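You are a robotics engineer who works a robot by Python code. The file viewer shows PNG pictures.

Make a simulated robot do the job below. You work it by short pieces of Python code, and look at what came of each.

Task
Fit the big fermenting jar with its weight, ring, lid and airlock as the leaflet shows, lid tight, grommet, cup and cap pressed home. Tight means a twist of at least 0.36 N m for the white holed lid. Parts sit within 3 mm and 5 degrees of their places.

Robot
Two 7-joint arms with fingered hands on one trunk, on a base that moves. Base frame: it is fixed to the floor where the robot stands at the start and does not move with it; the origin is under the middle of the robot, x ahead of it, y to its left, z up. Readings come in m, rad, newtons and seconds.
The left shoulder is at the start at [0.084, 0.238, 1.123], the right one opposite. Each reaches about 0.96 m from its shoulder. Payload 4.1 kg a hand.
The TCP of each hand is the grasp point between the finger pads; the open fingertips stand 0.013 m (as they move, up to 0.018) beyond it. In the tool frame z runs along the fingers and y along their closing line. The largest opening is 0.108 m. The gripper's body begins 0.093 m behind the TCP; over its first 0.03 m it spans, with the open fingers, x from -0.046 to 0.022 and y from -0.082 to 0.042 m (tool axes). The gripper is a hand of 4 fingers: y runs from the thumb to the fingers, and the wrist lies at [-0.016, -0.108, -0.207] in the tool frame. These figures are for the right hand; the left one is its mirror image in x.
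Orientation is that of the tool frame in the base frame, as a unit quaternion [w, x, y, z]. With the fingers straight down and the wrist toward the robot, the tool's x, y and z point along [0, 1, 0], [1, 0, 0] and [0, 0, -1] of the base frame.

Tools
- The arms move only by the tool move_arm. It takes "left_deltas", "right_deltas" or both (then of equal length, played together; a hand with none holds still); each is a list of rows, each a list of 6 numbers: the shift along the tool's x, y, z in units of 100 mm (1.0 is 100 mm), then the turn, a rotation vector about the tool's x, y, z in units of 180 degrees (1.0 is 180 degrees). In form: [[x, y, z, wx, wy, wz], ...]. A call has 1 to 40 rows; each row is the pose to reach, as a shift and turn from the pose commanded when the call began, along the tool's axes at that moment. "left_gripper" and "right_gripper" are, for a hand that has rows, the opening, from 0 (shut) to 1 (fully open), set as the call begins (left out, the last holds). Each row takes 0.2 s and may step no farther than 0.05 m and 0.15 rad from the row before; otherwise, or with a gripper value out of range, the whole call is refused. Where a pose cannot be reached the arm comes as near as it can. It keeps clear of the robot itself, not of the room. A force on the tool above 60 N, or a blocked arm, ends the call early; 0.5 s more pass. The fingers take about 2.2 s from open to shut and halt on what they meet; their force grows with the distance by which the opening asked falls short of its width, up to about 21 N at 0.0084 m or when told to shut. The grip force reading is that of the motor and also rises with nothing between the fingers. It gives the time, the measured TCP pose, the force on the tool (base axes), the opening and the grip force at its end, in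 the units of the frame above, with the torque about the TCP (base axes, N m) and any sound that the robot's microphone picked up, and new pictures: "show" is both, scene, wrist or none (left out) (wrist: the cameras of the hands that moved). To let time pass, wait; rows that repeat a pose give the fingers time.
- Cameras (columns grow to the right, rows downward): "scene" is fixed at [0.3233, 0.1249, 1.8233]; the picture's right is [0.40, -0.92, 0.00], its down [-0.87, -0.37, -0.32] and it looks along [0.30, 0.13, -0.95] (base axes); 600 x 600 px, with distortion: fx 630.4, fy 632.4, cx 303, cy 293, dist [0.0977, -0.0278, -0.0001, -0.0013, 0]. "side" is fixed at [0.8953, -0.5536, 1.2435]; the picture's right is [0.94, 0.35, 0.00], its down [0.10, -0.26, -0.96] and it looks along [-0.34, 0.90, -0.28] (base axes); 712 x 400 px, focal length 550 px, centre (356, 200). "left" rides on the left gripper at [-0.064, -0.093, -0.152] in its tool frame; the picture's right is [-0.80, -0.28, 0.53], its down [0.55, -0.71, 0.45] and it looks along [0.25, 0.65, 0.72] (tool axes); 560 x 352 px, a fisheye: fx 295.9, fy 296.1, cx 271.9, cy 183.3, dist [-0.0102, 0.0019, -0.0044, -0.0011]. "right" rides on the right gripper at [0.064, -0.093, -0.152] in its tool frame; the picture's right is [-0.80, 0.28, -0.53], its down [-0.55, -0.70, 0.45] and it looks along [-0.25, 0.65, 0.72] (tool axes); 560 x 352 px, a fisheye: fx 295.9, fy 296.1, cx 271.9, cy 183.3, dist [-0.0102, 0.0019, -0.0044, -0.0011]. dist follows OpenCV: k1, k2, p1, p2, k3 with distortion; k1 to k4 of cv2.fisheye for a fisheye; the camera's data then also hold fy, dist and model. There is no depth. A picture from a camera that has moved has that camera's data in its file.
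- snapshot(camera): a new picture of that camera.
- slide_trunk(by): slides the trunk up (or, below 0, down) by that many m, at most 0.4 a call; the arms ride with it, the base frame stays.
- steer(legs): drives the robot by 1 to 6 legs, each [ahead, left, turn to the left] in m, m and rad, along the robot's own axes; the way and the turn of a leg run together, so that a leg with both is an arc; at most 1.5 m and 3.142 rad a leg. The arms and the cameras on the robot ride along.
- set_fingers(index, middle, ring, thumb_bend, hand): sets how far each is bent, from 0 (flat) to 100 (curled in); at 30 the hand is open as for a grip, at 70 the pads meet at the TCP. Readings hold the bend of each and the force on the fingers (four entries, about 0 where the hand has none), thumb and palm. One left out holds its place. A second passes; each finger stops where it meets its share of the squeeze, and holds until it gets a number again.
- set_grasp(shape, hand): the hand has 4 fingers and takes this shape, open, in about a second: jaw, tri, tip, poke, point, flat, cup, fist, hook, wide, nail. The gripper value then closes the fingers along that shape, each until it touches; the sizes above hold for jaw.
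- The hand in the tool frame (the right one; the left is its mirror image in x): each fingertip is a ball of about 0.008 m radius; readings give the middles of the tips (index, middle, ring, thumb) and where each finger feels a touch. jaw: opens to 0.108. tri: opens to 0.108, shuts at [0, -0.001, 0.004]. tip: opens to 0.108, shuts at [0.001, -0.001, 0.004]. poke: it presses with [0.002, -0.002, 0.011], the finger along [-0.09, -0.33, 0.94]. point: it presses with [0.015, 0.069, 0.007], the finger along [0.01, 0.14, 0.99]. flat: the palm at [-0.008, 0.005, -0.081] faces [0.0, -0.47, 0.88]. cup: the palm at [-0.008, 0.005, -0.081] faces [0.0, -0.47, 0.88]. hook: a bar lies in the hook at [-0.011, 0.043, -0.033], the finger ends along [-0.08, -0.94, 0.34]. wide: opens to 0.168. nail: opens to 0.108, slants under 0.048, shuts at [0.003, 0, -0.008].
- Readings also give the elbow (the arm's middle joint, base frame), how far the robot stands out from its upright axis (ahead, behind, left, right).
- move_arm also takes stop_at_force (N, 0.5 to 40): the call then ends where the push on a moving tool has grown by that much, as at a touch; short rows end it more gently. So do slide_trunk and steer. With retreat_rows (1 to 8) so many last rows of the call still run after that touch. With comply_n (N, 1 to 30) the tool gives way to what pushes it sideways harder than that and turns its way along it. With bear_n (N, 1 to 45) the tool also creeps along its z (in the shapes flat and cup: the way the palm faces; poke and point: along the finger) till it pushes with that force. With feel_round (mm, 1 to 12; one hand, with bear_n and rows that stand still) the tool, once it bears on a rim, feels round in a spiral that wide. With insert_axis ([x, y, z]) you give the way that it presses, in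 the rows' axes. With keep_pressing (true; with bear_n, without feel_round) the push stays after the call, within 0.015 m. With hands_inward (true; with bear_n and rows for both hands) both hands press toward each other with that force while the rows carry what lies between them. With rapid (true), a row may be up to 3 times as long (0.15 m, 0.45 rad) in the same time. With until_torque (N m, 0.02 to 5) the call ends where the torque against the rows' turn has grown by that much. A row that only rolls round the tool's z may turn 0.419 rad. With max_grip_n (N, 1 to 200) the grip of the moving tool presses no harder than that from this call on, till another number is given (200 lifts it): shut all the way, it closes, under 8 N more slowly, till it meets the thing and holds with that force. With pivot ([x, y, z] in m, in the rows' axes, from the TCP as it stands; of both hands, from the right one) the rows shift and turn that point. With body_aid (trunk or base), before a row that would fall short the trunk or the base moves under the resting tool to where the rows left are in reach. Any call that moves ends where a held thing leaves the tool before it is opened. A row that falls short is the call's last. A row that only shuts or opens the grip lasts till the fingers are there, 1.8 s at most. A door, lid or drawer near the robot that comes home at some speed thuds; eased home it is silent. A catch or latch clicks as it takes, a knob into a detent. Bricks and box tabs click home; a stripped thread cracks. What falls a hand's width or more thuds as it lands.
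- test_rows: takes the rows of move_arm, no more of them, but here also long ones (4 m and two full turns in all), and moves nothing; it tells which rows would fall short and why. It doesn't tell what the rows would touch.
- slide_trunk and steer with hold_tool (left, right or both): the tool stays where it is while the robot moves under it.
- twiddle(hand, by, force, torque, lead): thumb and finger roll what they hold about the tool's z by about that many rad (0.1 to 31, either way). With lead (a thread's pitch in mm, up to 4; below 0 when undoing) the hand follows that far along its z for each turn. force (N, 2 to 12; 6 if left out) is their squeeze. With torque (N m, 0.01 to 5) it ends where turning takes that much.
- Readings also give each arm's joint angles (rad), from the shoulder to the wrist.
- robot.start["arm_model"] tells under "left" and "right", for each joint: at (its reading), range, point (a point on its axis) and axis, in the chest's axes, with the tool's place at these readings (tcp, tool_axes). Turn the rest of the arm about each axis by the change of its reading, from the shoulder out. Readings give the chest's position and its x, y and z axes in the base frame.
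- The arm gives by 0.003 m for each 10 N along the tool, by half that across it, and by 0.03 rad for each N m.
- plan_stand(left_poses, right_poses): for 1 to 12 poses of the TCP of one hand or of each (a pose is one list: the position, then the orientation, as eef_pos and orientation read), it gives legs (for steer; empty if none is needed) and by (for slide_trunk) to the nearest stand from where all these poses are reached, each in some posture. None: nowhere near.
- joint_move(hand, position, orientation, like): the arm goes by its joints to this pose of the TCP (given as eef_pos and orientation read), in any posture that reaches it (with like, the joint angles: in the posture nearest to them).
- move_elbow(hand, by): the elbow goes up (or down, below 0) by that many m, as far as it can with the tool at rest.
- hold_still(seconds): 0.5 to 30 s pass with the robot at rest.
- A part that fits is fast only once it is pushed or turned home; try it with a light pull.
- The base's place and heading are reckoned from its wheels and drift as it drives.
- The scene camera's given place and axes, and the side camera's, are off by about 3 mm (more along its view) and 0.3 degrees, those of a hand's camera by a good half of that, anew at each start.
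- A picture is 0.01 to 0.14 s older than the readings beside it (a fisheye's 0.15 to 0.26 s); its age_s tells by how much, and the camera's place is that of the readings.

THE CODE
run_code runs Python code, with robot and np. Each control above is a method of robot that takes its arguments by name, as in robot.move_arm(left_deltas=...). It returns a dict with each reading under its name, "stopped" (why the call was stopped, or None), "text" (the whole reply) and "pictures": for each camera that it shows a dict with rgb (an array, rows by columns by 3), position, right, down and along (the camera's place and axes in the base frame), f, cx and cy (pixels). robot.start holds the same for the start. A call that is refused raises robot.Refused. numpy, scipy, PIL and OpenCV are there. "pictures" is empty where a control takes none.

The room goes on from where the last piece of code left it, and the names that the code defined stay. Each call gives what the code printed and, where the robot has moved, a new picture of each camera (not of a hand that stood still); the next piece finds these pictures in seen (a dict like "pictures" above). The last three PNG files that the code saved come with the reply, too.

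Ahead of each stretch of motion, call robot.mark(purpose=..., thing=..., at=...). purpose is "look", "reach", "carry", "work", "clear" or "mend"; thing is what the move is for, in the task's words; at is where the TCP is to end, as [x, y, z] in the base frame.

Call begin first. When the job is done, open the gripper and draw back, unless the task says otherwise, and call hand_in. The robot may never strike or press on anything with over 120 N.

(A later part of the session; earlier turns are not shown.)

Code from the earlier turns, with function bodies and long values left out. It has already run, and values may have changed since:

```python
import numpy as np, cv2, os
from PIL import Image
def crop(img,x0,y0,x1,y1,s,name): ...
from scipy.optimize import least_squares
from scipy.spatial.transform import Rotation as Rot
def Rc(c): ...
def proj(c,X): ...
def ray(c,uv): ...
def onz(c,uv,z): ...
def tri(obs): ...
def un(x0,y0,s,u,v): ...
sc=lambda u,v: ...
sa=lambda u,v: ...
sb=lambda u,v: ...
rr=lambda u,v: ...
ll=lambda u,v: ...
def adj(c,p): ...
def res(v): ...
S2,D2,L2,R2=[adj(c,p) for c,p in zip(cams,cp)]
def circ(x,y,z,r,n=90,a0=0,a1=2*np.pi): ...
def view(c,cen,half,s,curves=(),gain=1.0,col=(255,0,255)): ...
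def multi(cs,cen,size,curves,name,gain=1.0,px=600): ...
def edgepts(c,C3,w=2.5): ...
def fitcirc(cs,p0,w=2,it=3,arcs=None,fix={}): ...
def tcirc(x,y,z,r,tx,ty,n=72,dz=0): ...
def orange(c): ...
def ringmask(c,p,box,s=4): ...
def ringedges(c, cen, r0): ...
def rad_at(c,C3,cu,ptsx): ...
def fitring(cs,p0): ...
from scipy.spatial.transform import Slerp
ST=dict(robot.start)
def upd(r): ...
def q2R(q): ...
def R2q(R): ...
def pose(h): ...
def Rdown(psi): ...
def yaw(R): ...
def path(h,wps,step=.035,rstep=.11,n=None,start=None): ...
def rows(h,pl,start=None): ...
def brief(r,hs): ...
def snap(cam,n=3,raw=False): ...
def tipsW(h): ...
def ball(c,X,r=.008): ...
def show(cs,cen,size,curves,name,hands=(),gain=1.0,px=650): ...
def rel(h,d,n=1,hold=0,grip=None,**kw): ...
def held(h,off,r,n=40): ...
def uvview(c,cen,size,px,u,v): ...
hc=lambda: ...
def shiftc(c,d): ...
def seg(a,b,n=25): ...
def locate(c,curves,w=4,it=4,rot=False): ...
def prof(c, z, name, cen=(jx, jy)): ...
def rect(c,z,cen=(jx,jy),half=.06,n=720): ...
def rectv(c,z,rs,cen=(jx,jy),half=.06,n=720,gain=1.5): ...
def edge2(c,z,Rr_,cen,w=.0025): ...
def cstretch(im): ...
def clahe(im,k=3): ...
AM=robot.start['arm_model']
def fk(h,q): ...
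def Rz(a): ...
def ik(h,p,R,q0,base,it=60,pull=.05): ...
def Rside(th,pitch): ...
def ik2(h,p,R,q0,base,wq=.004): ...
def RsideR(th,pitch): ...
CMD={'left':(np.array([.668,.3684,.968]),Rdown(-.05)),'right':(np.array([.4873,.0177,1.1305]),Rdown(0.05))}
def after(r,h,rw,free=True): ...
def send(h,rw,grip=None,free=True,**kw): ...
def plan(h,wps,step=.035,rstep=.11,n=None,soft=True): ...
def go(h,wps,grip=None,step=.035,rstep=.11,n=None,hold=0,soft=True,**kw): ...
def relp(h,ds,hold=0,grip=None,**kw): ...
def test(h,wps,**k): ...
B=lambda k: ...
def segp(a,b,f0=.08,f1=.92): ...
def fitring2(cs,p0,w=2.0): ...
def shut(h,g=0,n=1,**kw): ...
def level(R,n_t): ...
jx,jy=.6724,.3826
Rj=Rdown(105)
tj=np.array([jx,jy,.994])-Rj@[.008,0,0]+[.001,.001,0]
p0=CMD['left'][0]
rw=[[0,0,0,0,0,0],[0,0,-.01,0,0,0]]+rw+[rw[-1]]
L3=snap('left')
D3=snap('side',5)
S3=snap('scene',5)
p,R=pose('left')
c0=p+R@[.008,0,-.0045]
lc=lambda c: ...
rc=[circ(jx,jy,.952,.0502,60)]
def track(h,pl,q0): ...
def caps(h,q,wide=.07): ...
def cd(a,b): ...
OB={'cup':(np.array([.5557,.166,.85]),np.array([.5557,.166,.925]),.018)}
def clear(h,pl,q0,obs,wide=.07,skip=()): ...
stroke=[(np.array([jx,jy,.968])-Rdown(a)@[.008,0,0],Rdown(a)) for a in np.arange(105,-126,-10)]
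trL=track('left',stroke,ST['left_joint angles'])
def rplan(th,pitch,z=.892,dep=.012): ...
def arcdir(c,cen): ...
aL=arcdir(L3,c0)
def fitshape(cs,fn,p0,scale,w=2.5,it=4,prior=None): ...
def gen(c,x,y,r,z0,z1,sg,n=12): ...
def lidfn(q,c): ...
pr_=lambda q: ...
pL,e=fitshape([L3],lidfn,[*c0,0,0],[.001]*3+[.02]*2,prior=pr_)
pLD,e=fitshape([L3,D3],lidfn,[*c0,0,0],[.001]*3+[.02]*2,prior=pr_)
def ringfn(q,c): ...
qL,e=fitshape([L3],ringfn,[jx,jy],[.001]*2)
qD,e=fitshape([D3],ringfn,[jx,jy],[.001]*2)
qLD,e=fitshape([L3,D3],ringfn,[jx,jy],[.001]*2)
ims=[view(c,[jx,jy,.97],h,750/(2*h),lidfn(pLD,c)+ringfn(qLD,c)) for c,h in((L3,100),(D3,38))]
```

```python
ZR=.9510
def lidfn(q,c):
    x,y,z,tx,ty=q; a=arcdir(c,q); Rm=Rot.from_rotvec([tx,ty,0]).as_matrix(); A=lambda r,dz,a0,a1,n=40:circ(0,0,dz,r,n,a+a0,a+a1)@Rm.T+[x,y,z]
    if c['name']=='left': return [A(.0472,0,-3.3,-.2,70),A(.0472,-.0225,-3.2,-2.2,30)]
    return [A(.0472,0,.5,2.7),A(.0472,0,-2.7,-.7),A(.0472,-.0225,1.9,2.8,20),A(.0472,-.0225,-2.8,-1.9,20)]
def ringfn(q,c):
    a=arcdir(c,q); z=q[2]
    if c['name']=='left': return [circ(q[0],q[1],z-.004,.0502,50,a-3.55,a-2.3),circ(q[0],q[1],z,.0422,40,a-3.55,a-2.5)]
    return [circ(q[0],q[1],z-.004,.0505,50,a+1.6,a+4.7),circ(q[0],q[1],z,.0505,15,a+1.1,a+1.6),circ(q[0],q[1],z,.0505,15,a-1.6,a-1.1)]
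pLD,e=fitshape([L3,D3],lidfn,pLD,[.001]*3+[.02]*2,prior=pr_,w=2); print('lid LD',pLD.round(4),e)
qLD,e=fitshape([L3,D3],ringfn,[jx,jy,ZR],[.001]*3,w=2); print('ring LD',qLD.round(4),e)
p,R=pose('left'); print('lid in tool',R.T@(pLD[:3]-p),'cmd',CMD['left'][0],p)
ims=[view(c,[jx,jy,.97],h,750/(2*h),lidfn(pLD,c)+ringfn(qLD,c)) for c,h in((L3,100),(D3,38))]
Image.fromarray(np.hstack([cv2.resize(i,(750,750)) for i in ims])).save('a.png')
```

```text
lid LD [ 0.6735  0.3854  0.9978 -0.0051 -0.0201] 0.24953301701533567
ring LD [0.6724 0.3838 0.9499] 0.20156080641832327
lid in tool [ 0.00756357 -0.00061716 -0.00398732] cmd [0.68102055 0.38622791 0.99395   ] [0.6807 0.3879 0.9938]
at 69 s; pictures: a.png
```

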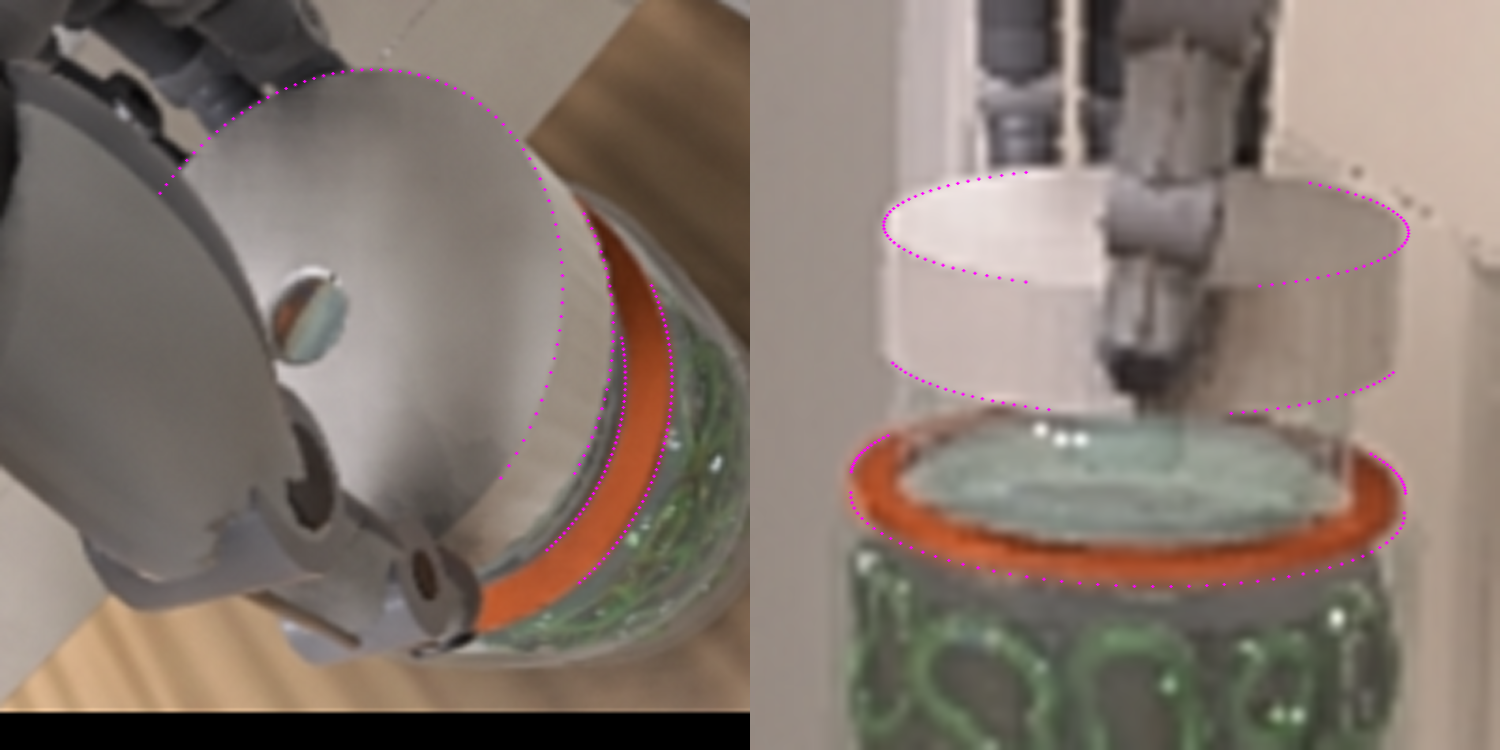

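```python
dz=[.002,.005,.008,.011,.0135,.016,.018,.020,.022,.024,.026]
r=relp('left',[[-.0013*min(1,(i+1)/2),-.0011*min(1,(i+1)/2),-z,.002*min(1,(i+1)/2),.016*min(1,(i+1)/2),0] for i,z in enumerate(dz)],stop_at_force=4.0)
L3=snap('left'); D3=snap('side',5)
p,R=pose('left'); c0=p+R@[.0076,-.0006,-.004]
pLD,e=fitshape([L3,D3],lidfn,[*c0,0,0],[.001]*3+[.02]*2,prior=pr_,w=2.5); print('lid LD',pLD.round(4),e)
show([L3,D3],[jx,jy,.965],.07,[],'a.png',px=750,gain=1.2)
```

```text
t 71.1 stopped: stopped in row 8 (left hand): the force on the tool changed by as much as was asked; the commanded pose now lies on the row's line, as far along as the tool got
left p [0.6801 0.3852 0.9772] yaw 104.8 z [-0.011  0.005 -1.   ] F [0.3, -3.6, 1.0] T [0.12, -0.03, -0.03] w 0.0868 gf 18.4
  tips [[-0.009, 0.0476, 0.0035], [0.0093, 0.051, 0.0041], [0.0272, 0.0461, -0.0001], [0.0059, -0.0521, 0.0033]] ff [10.0, 3.1, 2.4, 0.0, 18.5, 0.0] bend [40.0, 38.0, 42.0, 37.0]
  q [1.819, 1.012, -1.887, 1.571, 1.649, -1.773, 2.615] elbow [0.3945, 0.4292, 1.2712]
  > left_touch: [[-0.008, 0.0426, 0.0034], [0.0083, 0.045, 0.0046], [0.0252, 0.0413, -0.0003], [0.0055, -0.0468, -0.0013]]
  > left joints allow a turn about the tool's z of: [4.189, -1.047]
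  > stopped in row 8 (left hand): the force on the tool changed by as much as was asked; the commanded pose now lies on the row's line, as far along as the tool got
lid LD [ 0.6721  0.382   0.9818 -0.0066 -0.0046] 0.19073543057653614
at 71 s; pictures: scene, left, side, a.png
```

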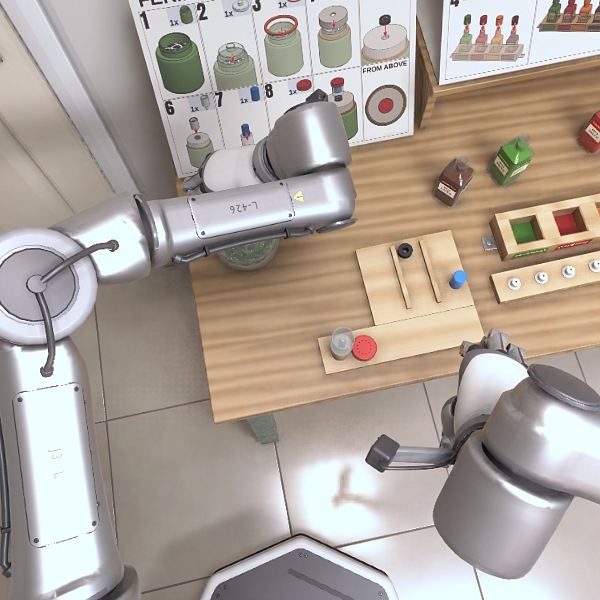

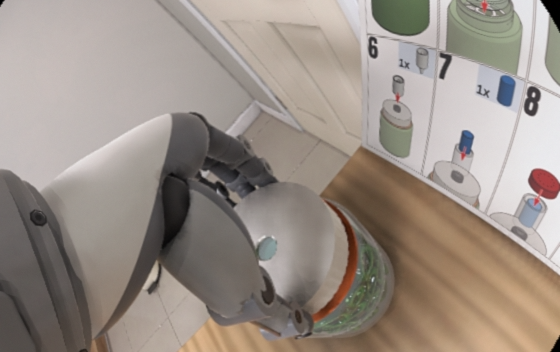

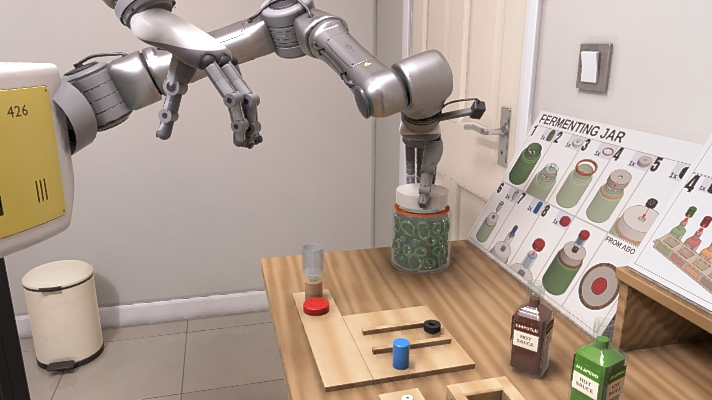

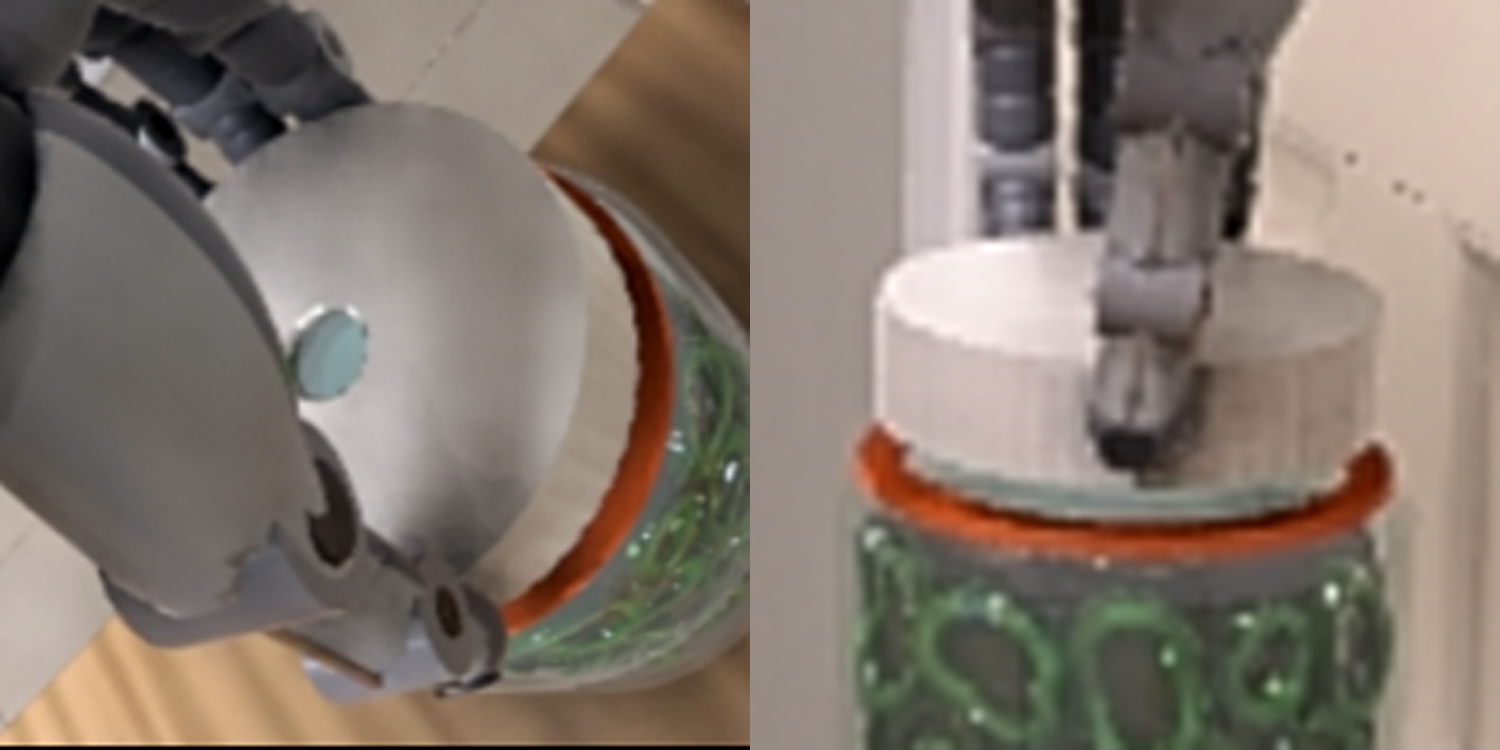

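```python
r=relp('left',[[0,-.0009,0],[0,-.0009,-.001]],hold=3,bear_n=5)
L3=snap('left'); D3=snap('side',5)
p,R=pose('left'); c0=p+R@[.0076,-.0006,-.004]
pLD,e=fitshape([L3,D3],lidfn,[*c0,0,0],[.001]*3+[.02]*2,prior=pr_,w=2.5); print('lid LD',pLD.round(4),e)
show([L3,D3],[jx,jy,.965],.07,[],'a.png',px=750,gain=1.2)
```

```text
t 72.6 stopped: None
left p [0.68   0.385  0.9769] yaw 104.8 z [-0.009  0.005 -1.   ] F [2.1, -0.8, 4.8] T [0.13, 0.02, -0.05] w 0.0868 gf 18.1
  tips [[-0.009, 0.0476, 0.0035], [0.0093, 0.051, 0.0041], [0.0272, 0.0461, -0.0001], [0.0059, -0.0521, 0.0033]] ff [10.9, 3.4, 2.8, 0.0, 18.0, 0.0] bend [40.0, 38.0, 42.0, 37.0]
  q [1.817, 1.012, -1.885, 1.573, 1.648, -1.773, 2.616] elbow [0.3946, 0.4308, 1.2741]
  > left_mean force: [1.97, -0.81, 4.83]
  > left_touch: [[-0.0066, 0.0436, 0.004], [0.0092, 0.0453, 0.0035], [0.0256, 0.0406, 0.0], [0.0057, -0.0464, -0.0009]]
  > right_mean force: [-0.11, 0.22, -0.12]
  > left joints allow a turn about the tool's z of: [4.189, -1.047]
  meas-cmd left [-0.1  0.7  0.7] rot [ 0.    -0.002 -0.   ]
lid LD [ 0.6721  0.3819  0.9818 -0.0063 -0.0028] 0.20079202442356303
at 73 s; pictures: scene, side, a.png
```

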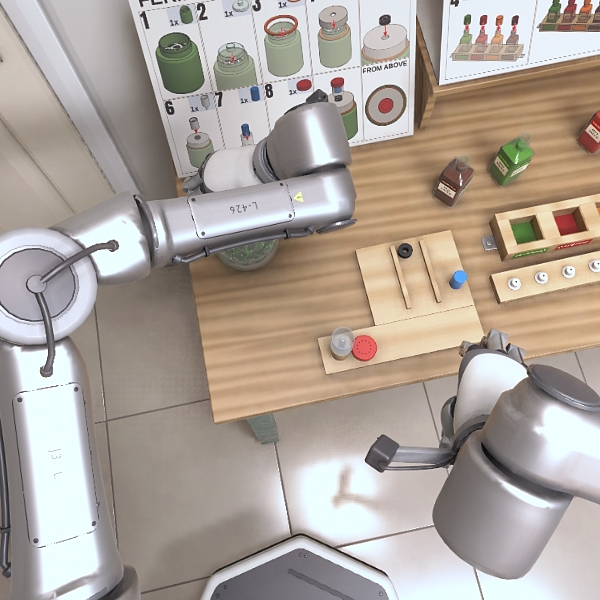

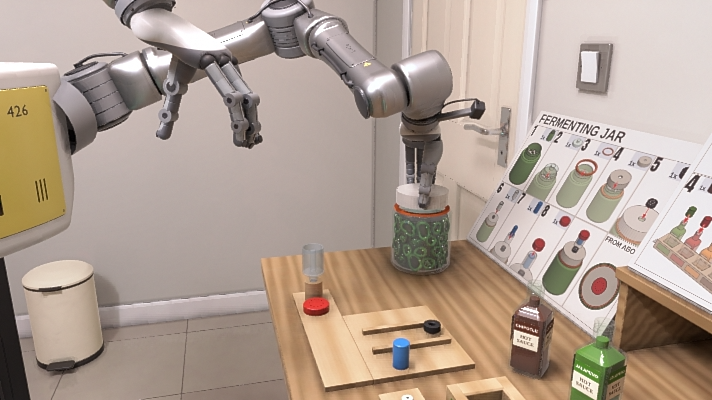

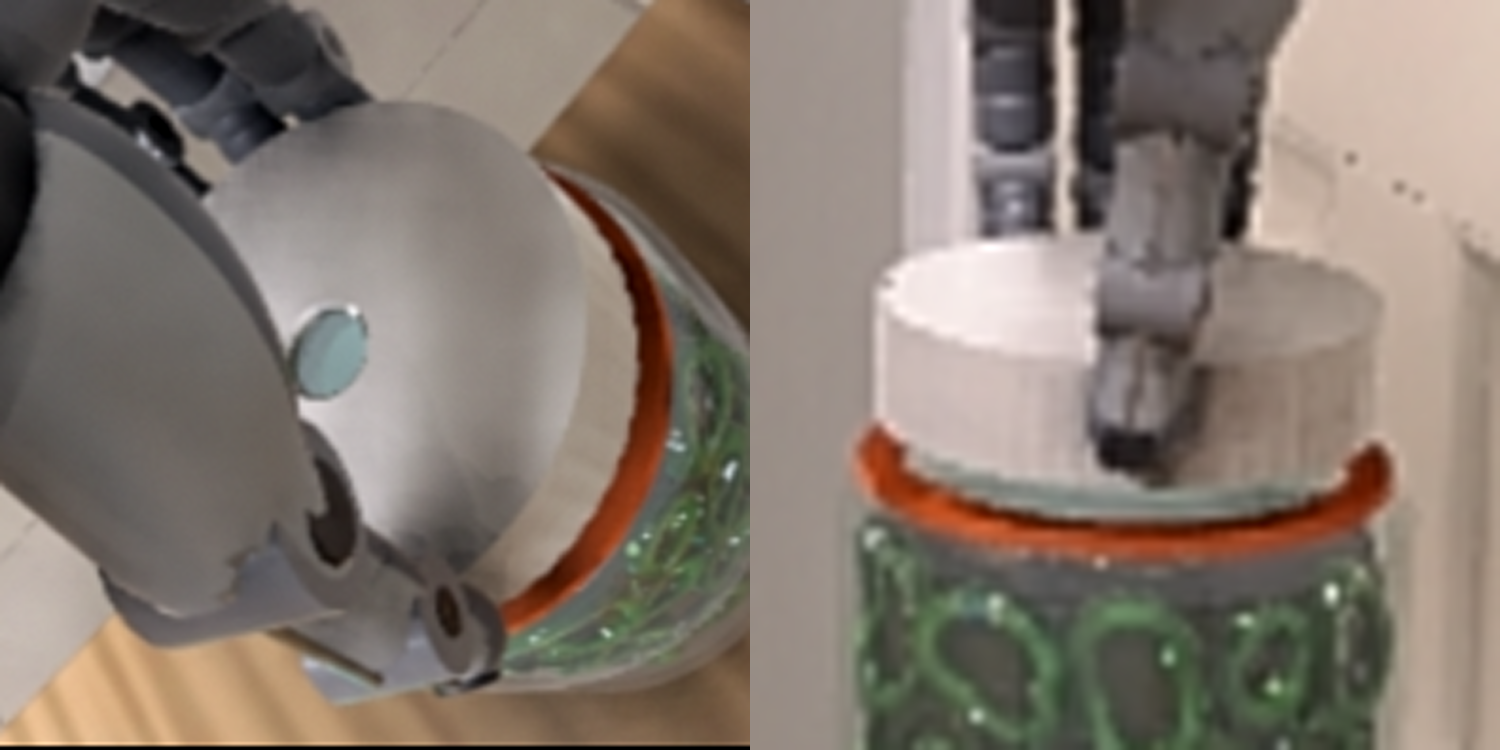

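```python
LOFF=np.array([.0076,-.0006,0])
def turnrows(h,angs,off,dzper=0):
    p0,R0=CMD[h]; ax=R0.T@np.array([0,0,-1.]); out=[]
    for a in angs:
        Rr_=Rot.from_rotvec(ax*a).as_matrix(); d=off-Rr_@off+ax*dzper*a
        out.append(np.r_[d*10,ax*a/np.pi].tolist())
    return out
def ramp(total,step):
    n=int(np.ceil(abs(total)/step))+2; v=np.minimum(1,np.minimum(np.arange(1,n+1),np.arange(n,0,-1))/2.2); return np.cumsum(v)/v.sum()*total
def unwrap(c,cen,z0=.86,z1=.925,r=.0505,hw=1.0):
    a0=arcdir(c,cen)+np.pi; A,Z=np.meshgrid(a0+np.arange(-hw,hw,.005),np.arange(z1,z0,-.00025))
    uv=proj(c,np.c_[cen[0]+r*np.cos(A.ravel()),cen[1]+r*np.sin(A.ravel()),Z.ravel()]).astype(np.float32).reshape(*A.shape,2)
    return cv2.remap(c['rgb'],uv[...,0],uv[...,1],cv2.INTER_CUBIC)
U0=unwrap(D2,(jx,jy))
def jarturn(c):
    U=unwrap(c,(jx,jy)); g=lambda u:(u[...,1].astype(np.float32)-u[...,2]); m=cv2.matchTemplate(g(U),g(U0)[10:-10,130:270],cv2.TM_CCOEFF_NORMED); i=np.unravel_index(m.argmax(),m.shape)
    return round(np.degrees((i[1]-130)*.005),1),round(float(m.max()),2)
print('jar turn',jarturn(D3))
robot.mark(purpose='work',thing='white holed lid',at=[jx,jy,.972])
r=send('left',turnrows('left',ramp(np.radians(75),.13),LOFF),bear_n=3,until_torque=.2)
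L3=snap('left'); D3=snap('side',5); print('jar turn',jarturn(D3))
show([L3,D3],[jx,jy,.95],.08,lc(pLD[:3]),'a.png',px=750,gain=1.2)
```

```text
jar turn (np.float64(0.0), 0.97)
t 75.7 stopped: None
left p [0.6772 0.3765 0.9756] yaw 30.1 z [ 0.002  0.011 -1.   ] F [1.3, -0.7, 2.6] T [0.08, -0.08, 0.04] w 0.0866 gf 18.3
  tips [[-0.0081, 0.0495, 0.0034], [0.0093, 0.051, 0.0041], [0.0265, 0.0472, 0.0007], [0.0059, -0.0521, 0.0033]] ff [11.4, 3.9, 3.8, 0.0, 16.9, 0.0] bend [40.0, 38.0, 41.0, 37.0]
  q [1.747, 1.368, -1.852, 2.007, 1.075, -1.173, 1.679] elbow [0.3006, 0.5311, 1.2609]
  > left_touch: [[-0.0062, 0.0436, 0.004], [0.0085, 0.0459, 0.0043], [0.025, 0.042, 0.0002], [0.0055, -0.0463, -0.0007]]
  > left joints allow a turn about the tool's z of: [3.84, -2.269]
  meas-cmd left [ 0.1  0.3 -1.3] rot [0.001 0.001 0.005]
jar turn (np.float64(0.0), 0.98)
at 76 s; pictures: scene, left, side, a.png
```

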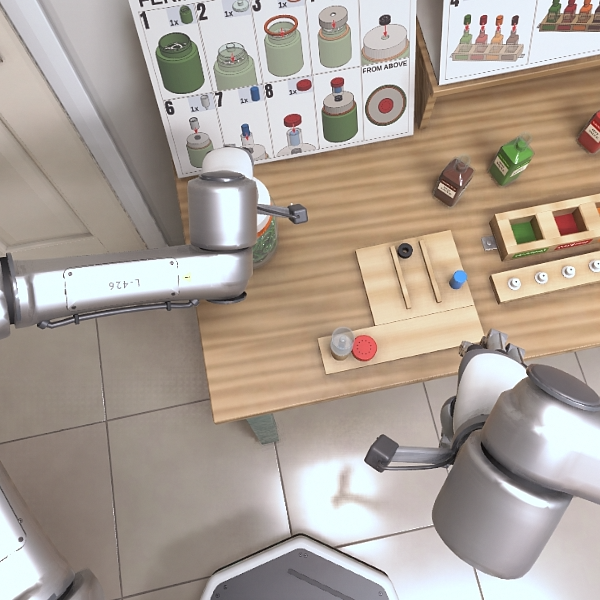

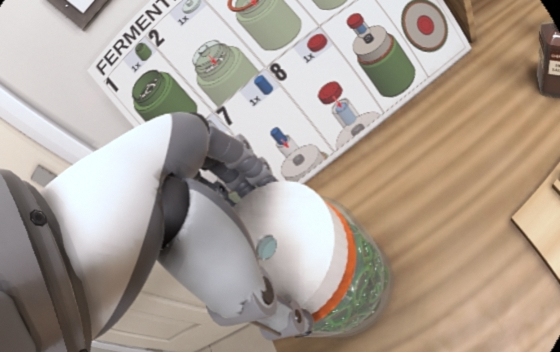

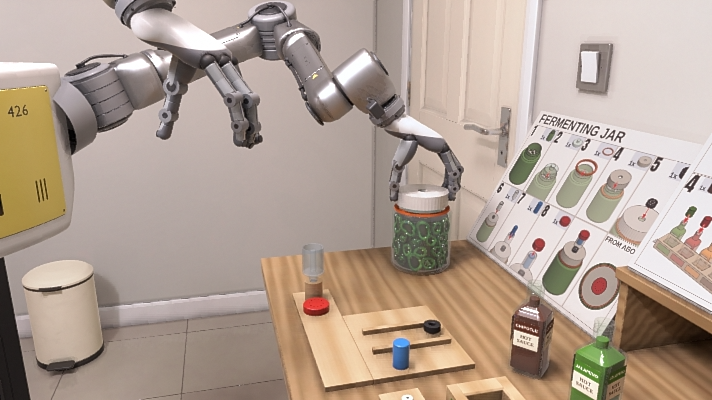

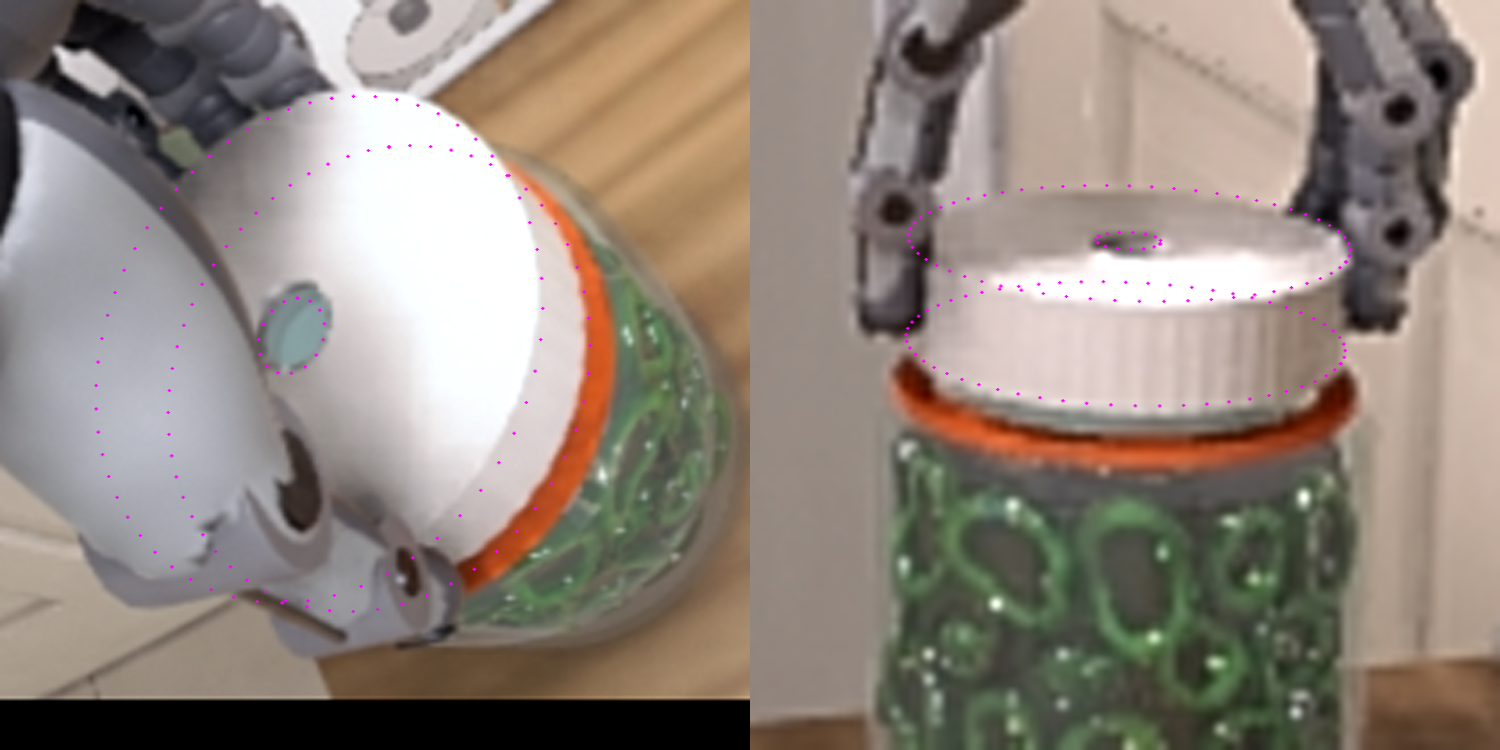

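```python
for tot in (195,180,165,150):
    rw=turnrows('left',ramp(np.radians(tot),.13),LOFF); t=robot.test_rows(left_deltas=rw)['text']; print(tot,t.split('\n')[0])
    if t.startswith('every'): break
tot=min(tot,180); rw=turnrows('left',ramp(np.radians(tot),.13),LOFF)
r=send('left',rw,bear_n=3,until_torque=.2)
L3=snap('left'); D3=snap('side',5); print('jar turn',jarturn(D3))
def lidside(c,z0):
    def fn(q,c):
        a=arcdir(c,(jx,jy)); u=np.array([np.sin(a),-np.cos(a)]); x,y=np.array([jx,jy])+u*q[0]
        return [circ(x,y,q[1],.0472,60,a+1.0,a+5.3),circ(x,y,q[1]-.0225,.0472,40,a+2,a+4.3)]
    q,e=fitshape([c],fn,[0,z0],[.001,.001],w=2); return q.round(4),round(e,2)
print(lidside(D3,pose('left')[0][2]+.005))
show([L3,D3],[jx,jy,.95],.08,lc(pLD[:3]),'a.png',px=750,gain=1.2)
```

```text
195 every row is in reach
t 81.6 stopped: None
left p [0.6676 0.3878 0.9718] yaw -150.0 z [-0.006 -0.015 -1.   ] F [1.4, -4.4, 1.7] T [-0.04, 0.1, 0.06] w 0.0867 gf 18.0
  tips [[-0.0081, 0.0495, 0.0034], [0.0088, 0.0512, 0.005], [0.0265, 0.0472, 0.0007], [0.0066, -0.0512, 0.0037]] ff [10.7, 3.7, 4.2, 0.1, 16.1, 0.0] bend [40.0, 37.0, 41.0, 38.0]
  q [1.614, 0.901, -1.569, 0.799, 2.347, -2.021, -2.313] elbow [0.4259, 0.4096, 1.2058]
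  > left_touch: [[-0.0071, 0.0436, 0.0041], [0.0091, 0.0454, 0.0047], [0.025, 0.0417, 0.0001], [0.006, -0.0471, 0.0002]]
  > left joints allow a turn about the tool's z of: [0.698, -2.094]
  meas-cmd left [-0.9 -1.2 -3.8] rot [-0.004  0.005 -0.002]
jar turn (np.float64(-3.4), 0.97)
(array([-0.0025,  0.9767]), np.float64(0.46))
at 82 s; pictures: scene, left, side, a.png
```

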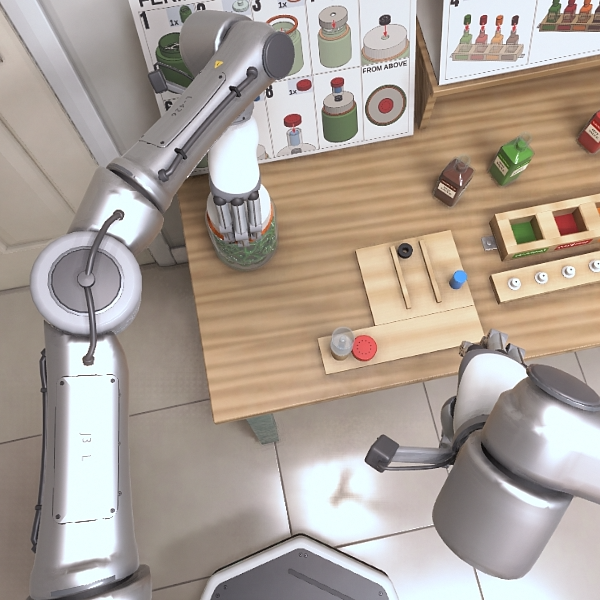

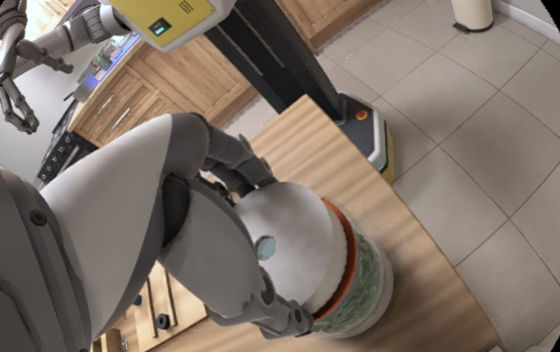

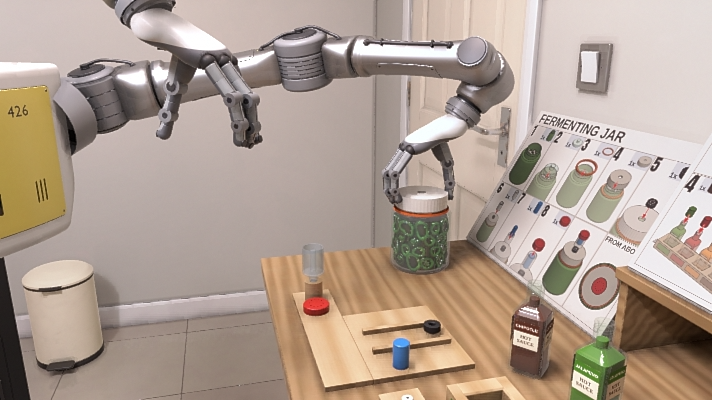

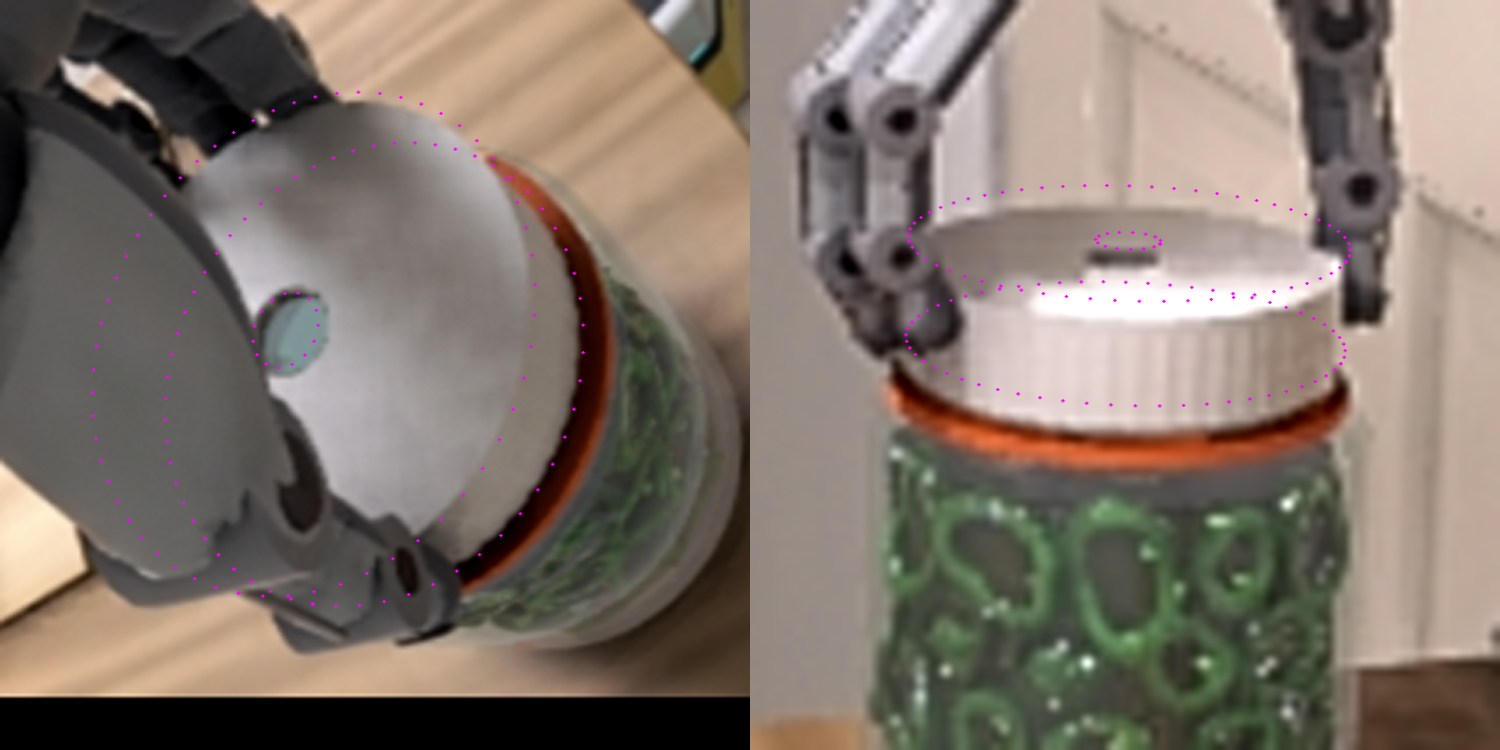

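```python
cx,cy=.6717,.3815
p0,R0=CMD['left']; a0=-150; angs=a0+np.degrees(ramp(np.radians(265),.14))
pl=[]
tilt=Rot.from_matrix(R0@Rdown(a0).T).as_rotvec(); dp=p0-(np.array([cx,cy,.9722])-Rdown(a0)@LOFF)
for i,a in enumerate(angs):
    f=max(0,1-(i+1)/8); pl.append((np.array([cx,cy,.9722])-Rdown(a)@LOFF+dp*f,Rot.from_rotvec(tilt*f).as_matrix()@Rdown(a)))
# unwrapped rotation vectors
def rows_uw(h,pl):
    p0,R0=CMD[h]; out=[]; prev=np.zeros(3)
    for p,R in pl:
        v=Rot.from_matrix(R0.T@R).as_rotvec(); n=np.linalg.norm(v)
        if n>1e-6:
            c=[v,v-2*np.pi*v/n]; v=min(c,key=lambda x:np.linalg.norm(x-prev))
        prev=v; out.append(np.r_[R0.T@(p-p0)*10,v/np.pi].tolist())
    return out
rw=[[0]*6]+rows_uw('left',pl); print(len(rw),robot.test_rows(left_deltas=rw)['text'].split('\n')[0])
robot.mark(purpose='work',thing='white holed lid',at=pl[-1][0].tolist())
r=send('left',rw,grip=1)
L3=snap('left'); D3=snap('side',5); print('jar turn',jarturn(D3))
pLD,e=fitshape([L3,D3],lidfn,[cx,cy,.977,0,0],[.001]*3+[.02]*2,prior=pr_,w=3); p,R=pose('left'); print('lid LD',pLD.round(4),e,'in tool',R.T@(pLD[:3]-p))
show([L3,D3],[jx,jy,.96],.08,lc(pLD[:3]),'a.png',px=750,gain=1.2)
```

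```text
37 every row is in reach
t 91.5 stopped: None
left p [0.6799 0.3857 0.9721] yaw 115.1 z [ 0.004  0.001 -1.   ] F [0.6, 0.5, 0.9] T [-0.02, 0.01, 0.04] w 0.1056 gf 0.1
  tips [[-0.0101, 0.0629, 0.0036], [0.0094, 0.0611, 0.0035], [0.0281, 0.0622, 0.0], [0.0071, -0.0616, 0.0022]] ff [0.0, 0.1, 0.0, 0.1, 0.0, 0.0] bend [30.0, 30.0, 30.0, 30.0]
  q [1.915, 0.934, -2.072, 1.48, 1.834, -1.702, 2.71] elbow [0.4021, 0.3989, 1.2942]
  > left joints allow a turn about the tool's z of: [2.269, -0.873]
  meas-cmd left [ 1.6  0.4 -0.1] rot [ 0.001 -0.004  0.001]
jar turn (np.float64(-3.2), 0.97)
lid LD [ 0.6716  0.3814  0.9771 -0.0048 -0.0023] 0.3895181842340869 in tool [ 0.00929705 -0.00034093 -0.00502745]
at 92 s; pictures: scene, left, side, a.png
```

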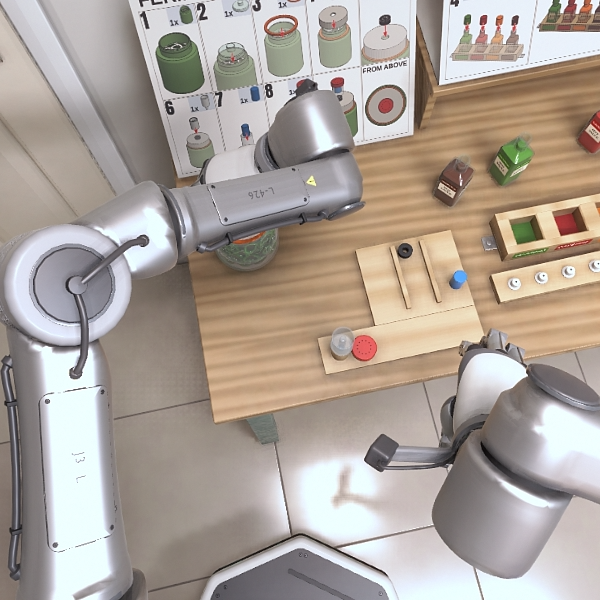

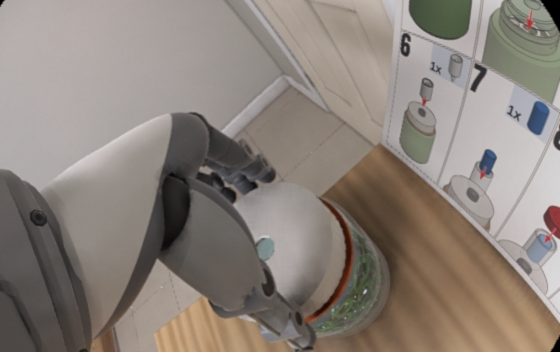

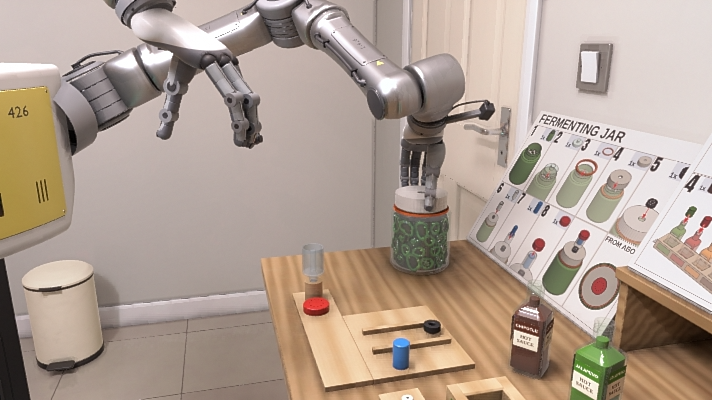

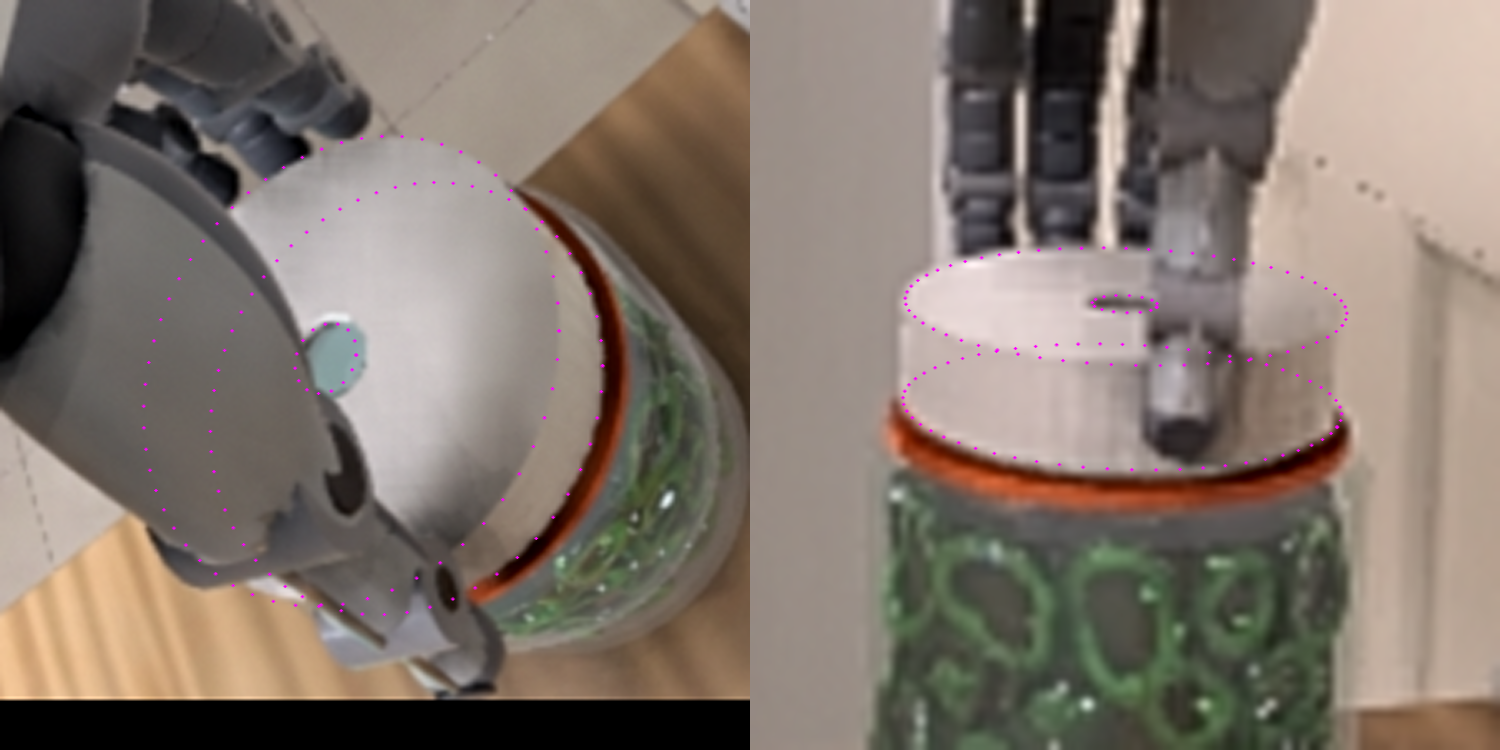

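```python
robot.mark(purpose='work',thing='white holed lid',at=[cx,cy,.969])
r=shut('left',0,n=3,max_grip_n=18)
CMD['left']=(np.array([.6793,.3855,.9722]),CMD['left'][1])
LOFF=np.array([.0086,-.0004,0])
r=send('left',turnrows('left',ramp(np.radians(150),.13),LOFF),bear_n=3,until_torque=.15)
L3=snap('left'); D3=snap('side',5); print('jar turn',jarturn(D3))
show([L3,D3],[jx,jy,.96],.08,lc(pLD[:3]),'a.png',px=750,gain=1.2)
```

```text
t 93.2 stopped: None
left p [0.6785 0.3852 0.9704] yaw 115.1 z [ 0.004  0.001 -1.   ] F [0.1, 1.1, -0.7] T [0.06, 0.04, 0.02] w 0.0915 gf 18.2
  tips [[-0.0086, 0.047, 0.0054], [0.0095, 0.0515, 0.0039], [0.0277, 0.0471, 0.0002], [0.0056, -0.0529, 0.0044]] ff [9.7, 4.9, 2.9, 0.0, 16.2, 0.0] bend [40.0, 38.0, 41.0, 34.0]
  q [1.913, 0.934, -2.072, 1.482, 1.836, -1.702, 2.712] elbow [0.4021, 0.3989, 1.2942]
  > left_mean force: [-0.24, 0.49, -0.11]
  > left_touch: [[-0.0083, 0.0431, 0.004], [0.0093, 0.0449, 0.0043], [0.0247, 0.0426, 0.0002], [0.0058, -0.0468, -0.0018]]
  > right_mean force: [0.23, -0.06, -0.01]
  > left joints allow a turn about the tool's z of: [2.269, -0.873]
  meas-cmd left [-0.2 -0.2 -1.8] rot [ 0.001 -0.003  0.001]
t 98.3 stopped: None
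left p [0.6692 0.3733 0.9688] yaw -35.0 z [ 0.005 -0.002 -1.   ] F [4.6, 0.7, 2.7] T [-0.01, -0.05, 0.03] w 0.0901 gf 18.1
  tips [[-0.0086, 0.047, 0.0054], [0.0088, 0.0503, 0.0035], [0.0279, 0.0474, 0.0004], [0.0059, -0.0526, 0.0033]] ff [9.6, 5.4, 4.8, 0.1, 15.1, 0.0] bend [41.0, 38.0, 41.0, 34.0]
  q [1.799, 1.466, -1.894, 1.834, 1.89, -0.609, -0.024] elbow [0.2646, 0.5477, 1.2735]
  > left_touch: [[-0.008, 0.0424, 0.0041], [0.0098, 0.0457, 0.0037], [0.0253, 0.0415, -0.0002], [0.0056, -0.0481, -0.0014]]
  > left joints allow a turn about the tool's z of: [2.793, -3.491]
  meas-cmd left [ 2.1 -0.9 -3.4] rot [-0.001 -0.007 -0.   ]
jar turn (np.float64(-3.4), 0.97)
at 98 s; pictures: scene, left, side, a.png
```

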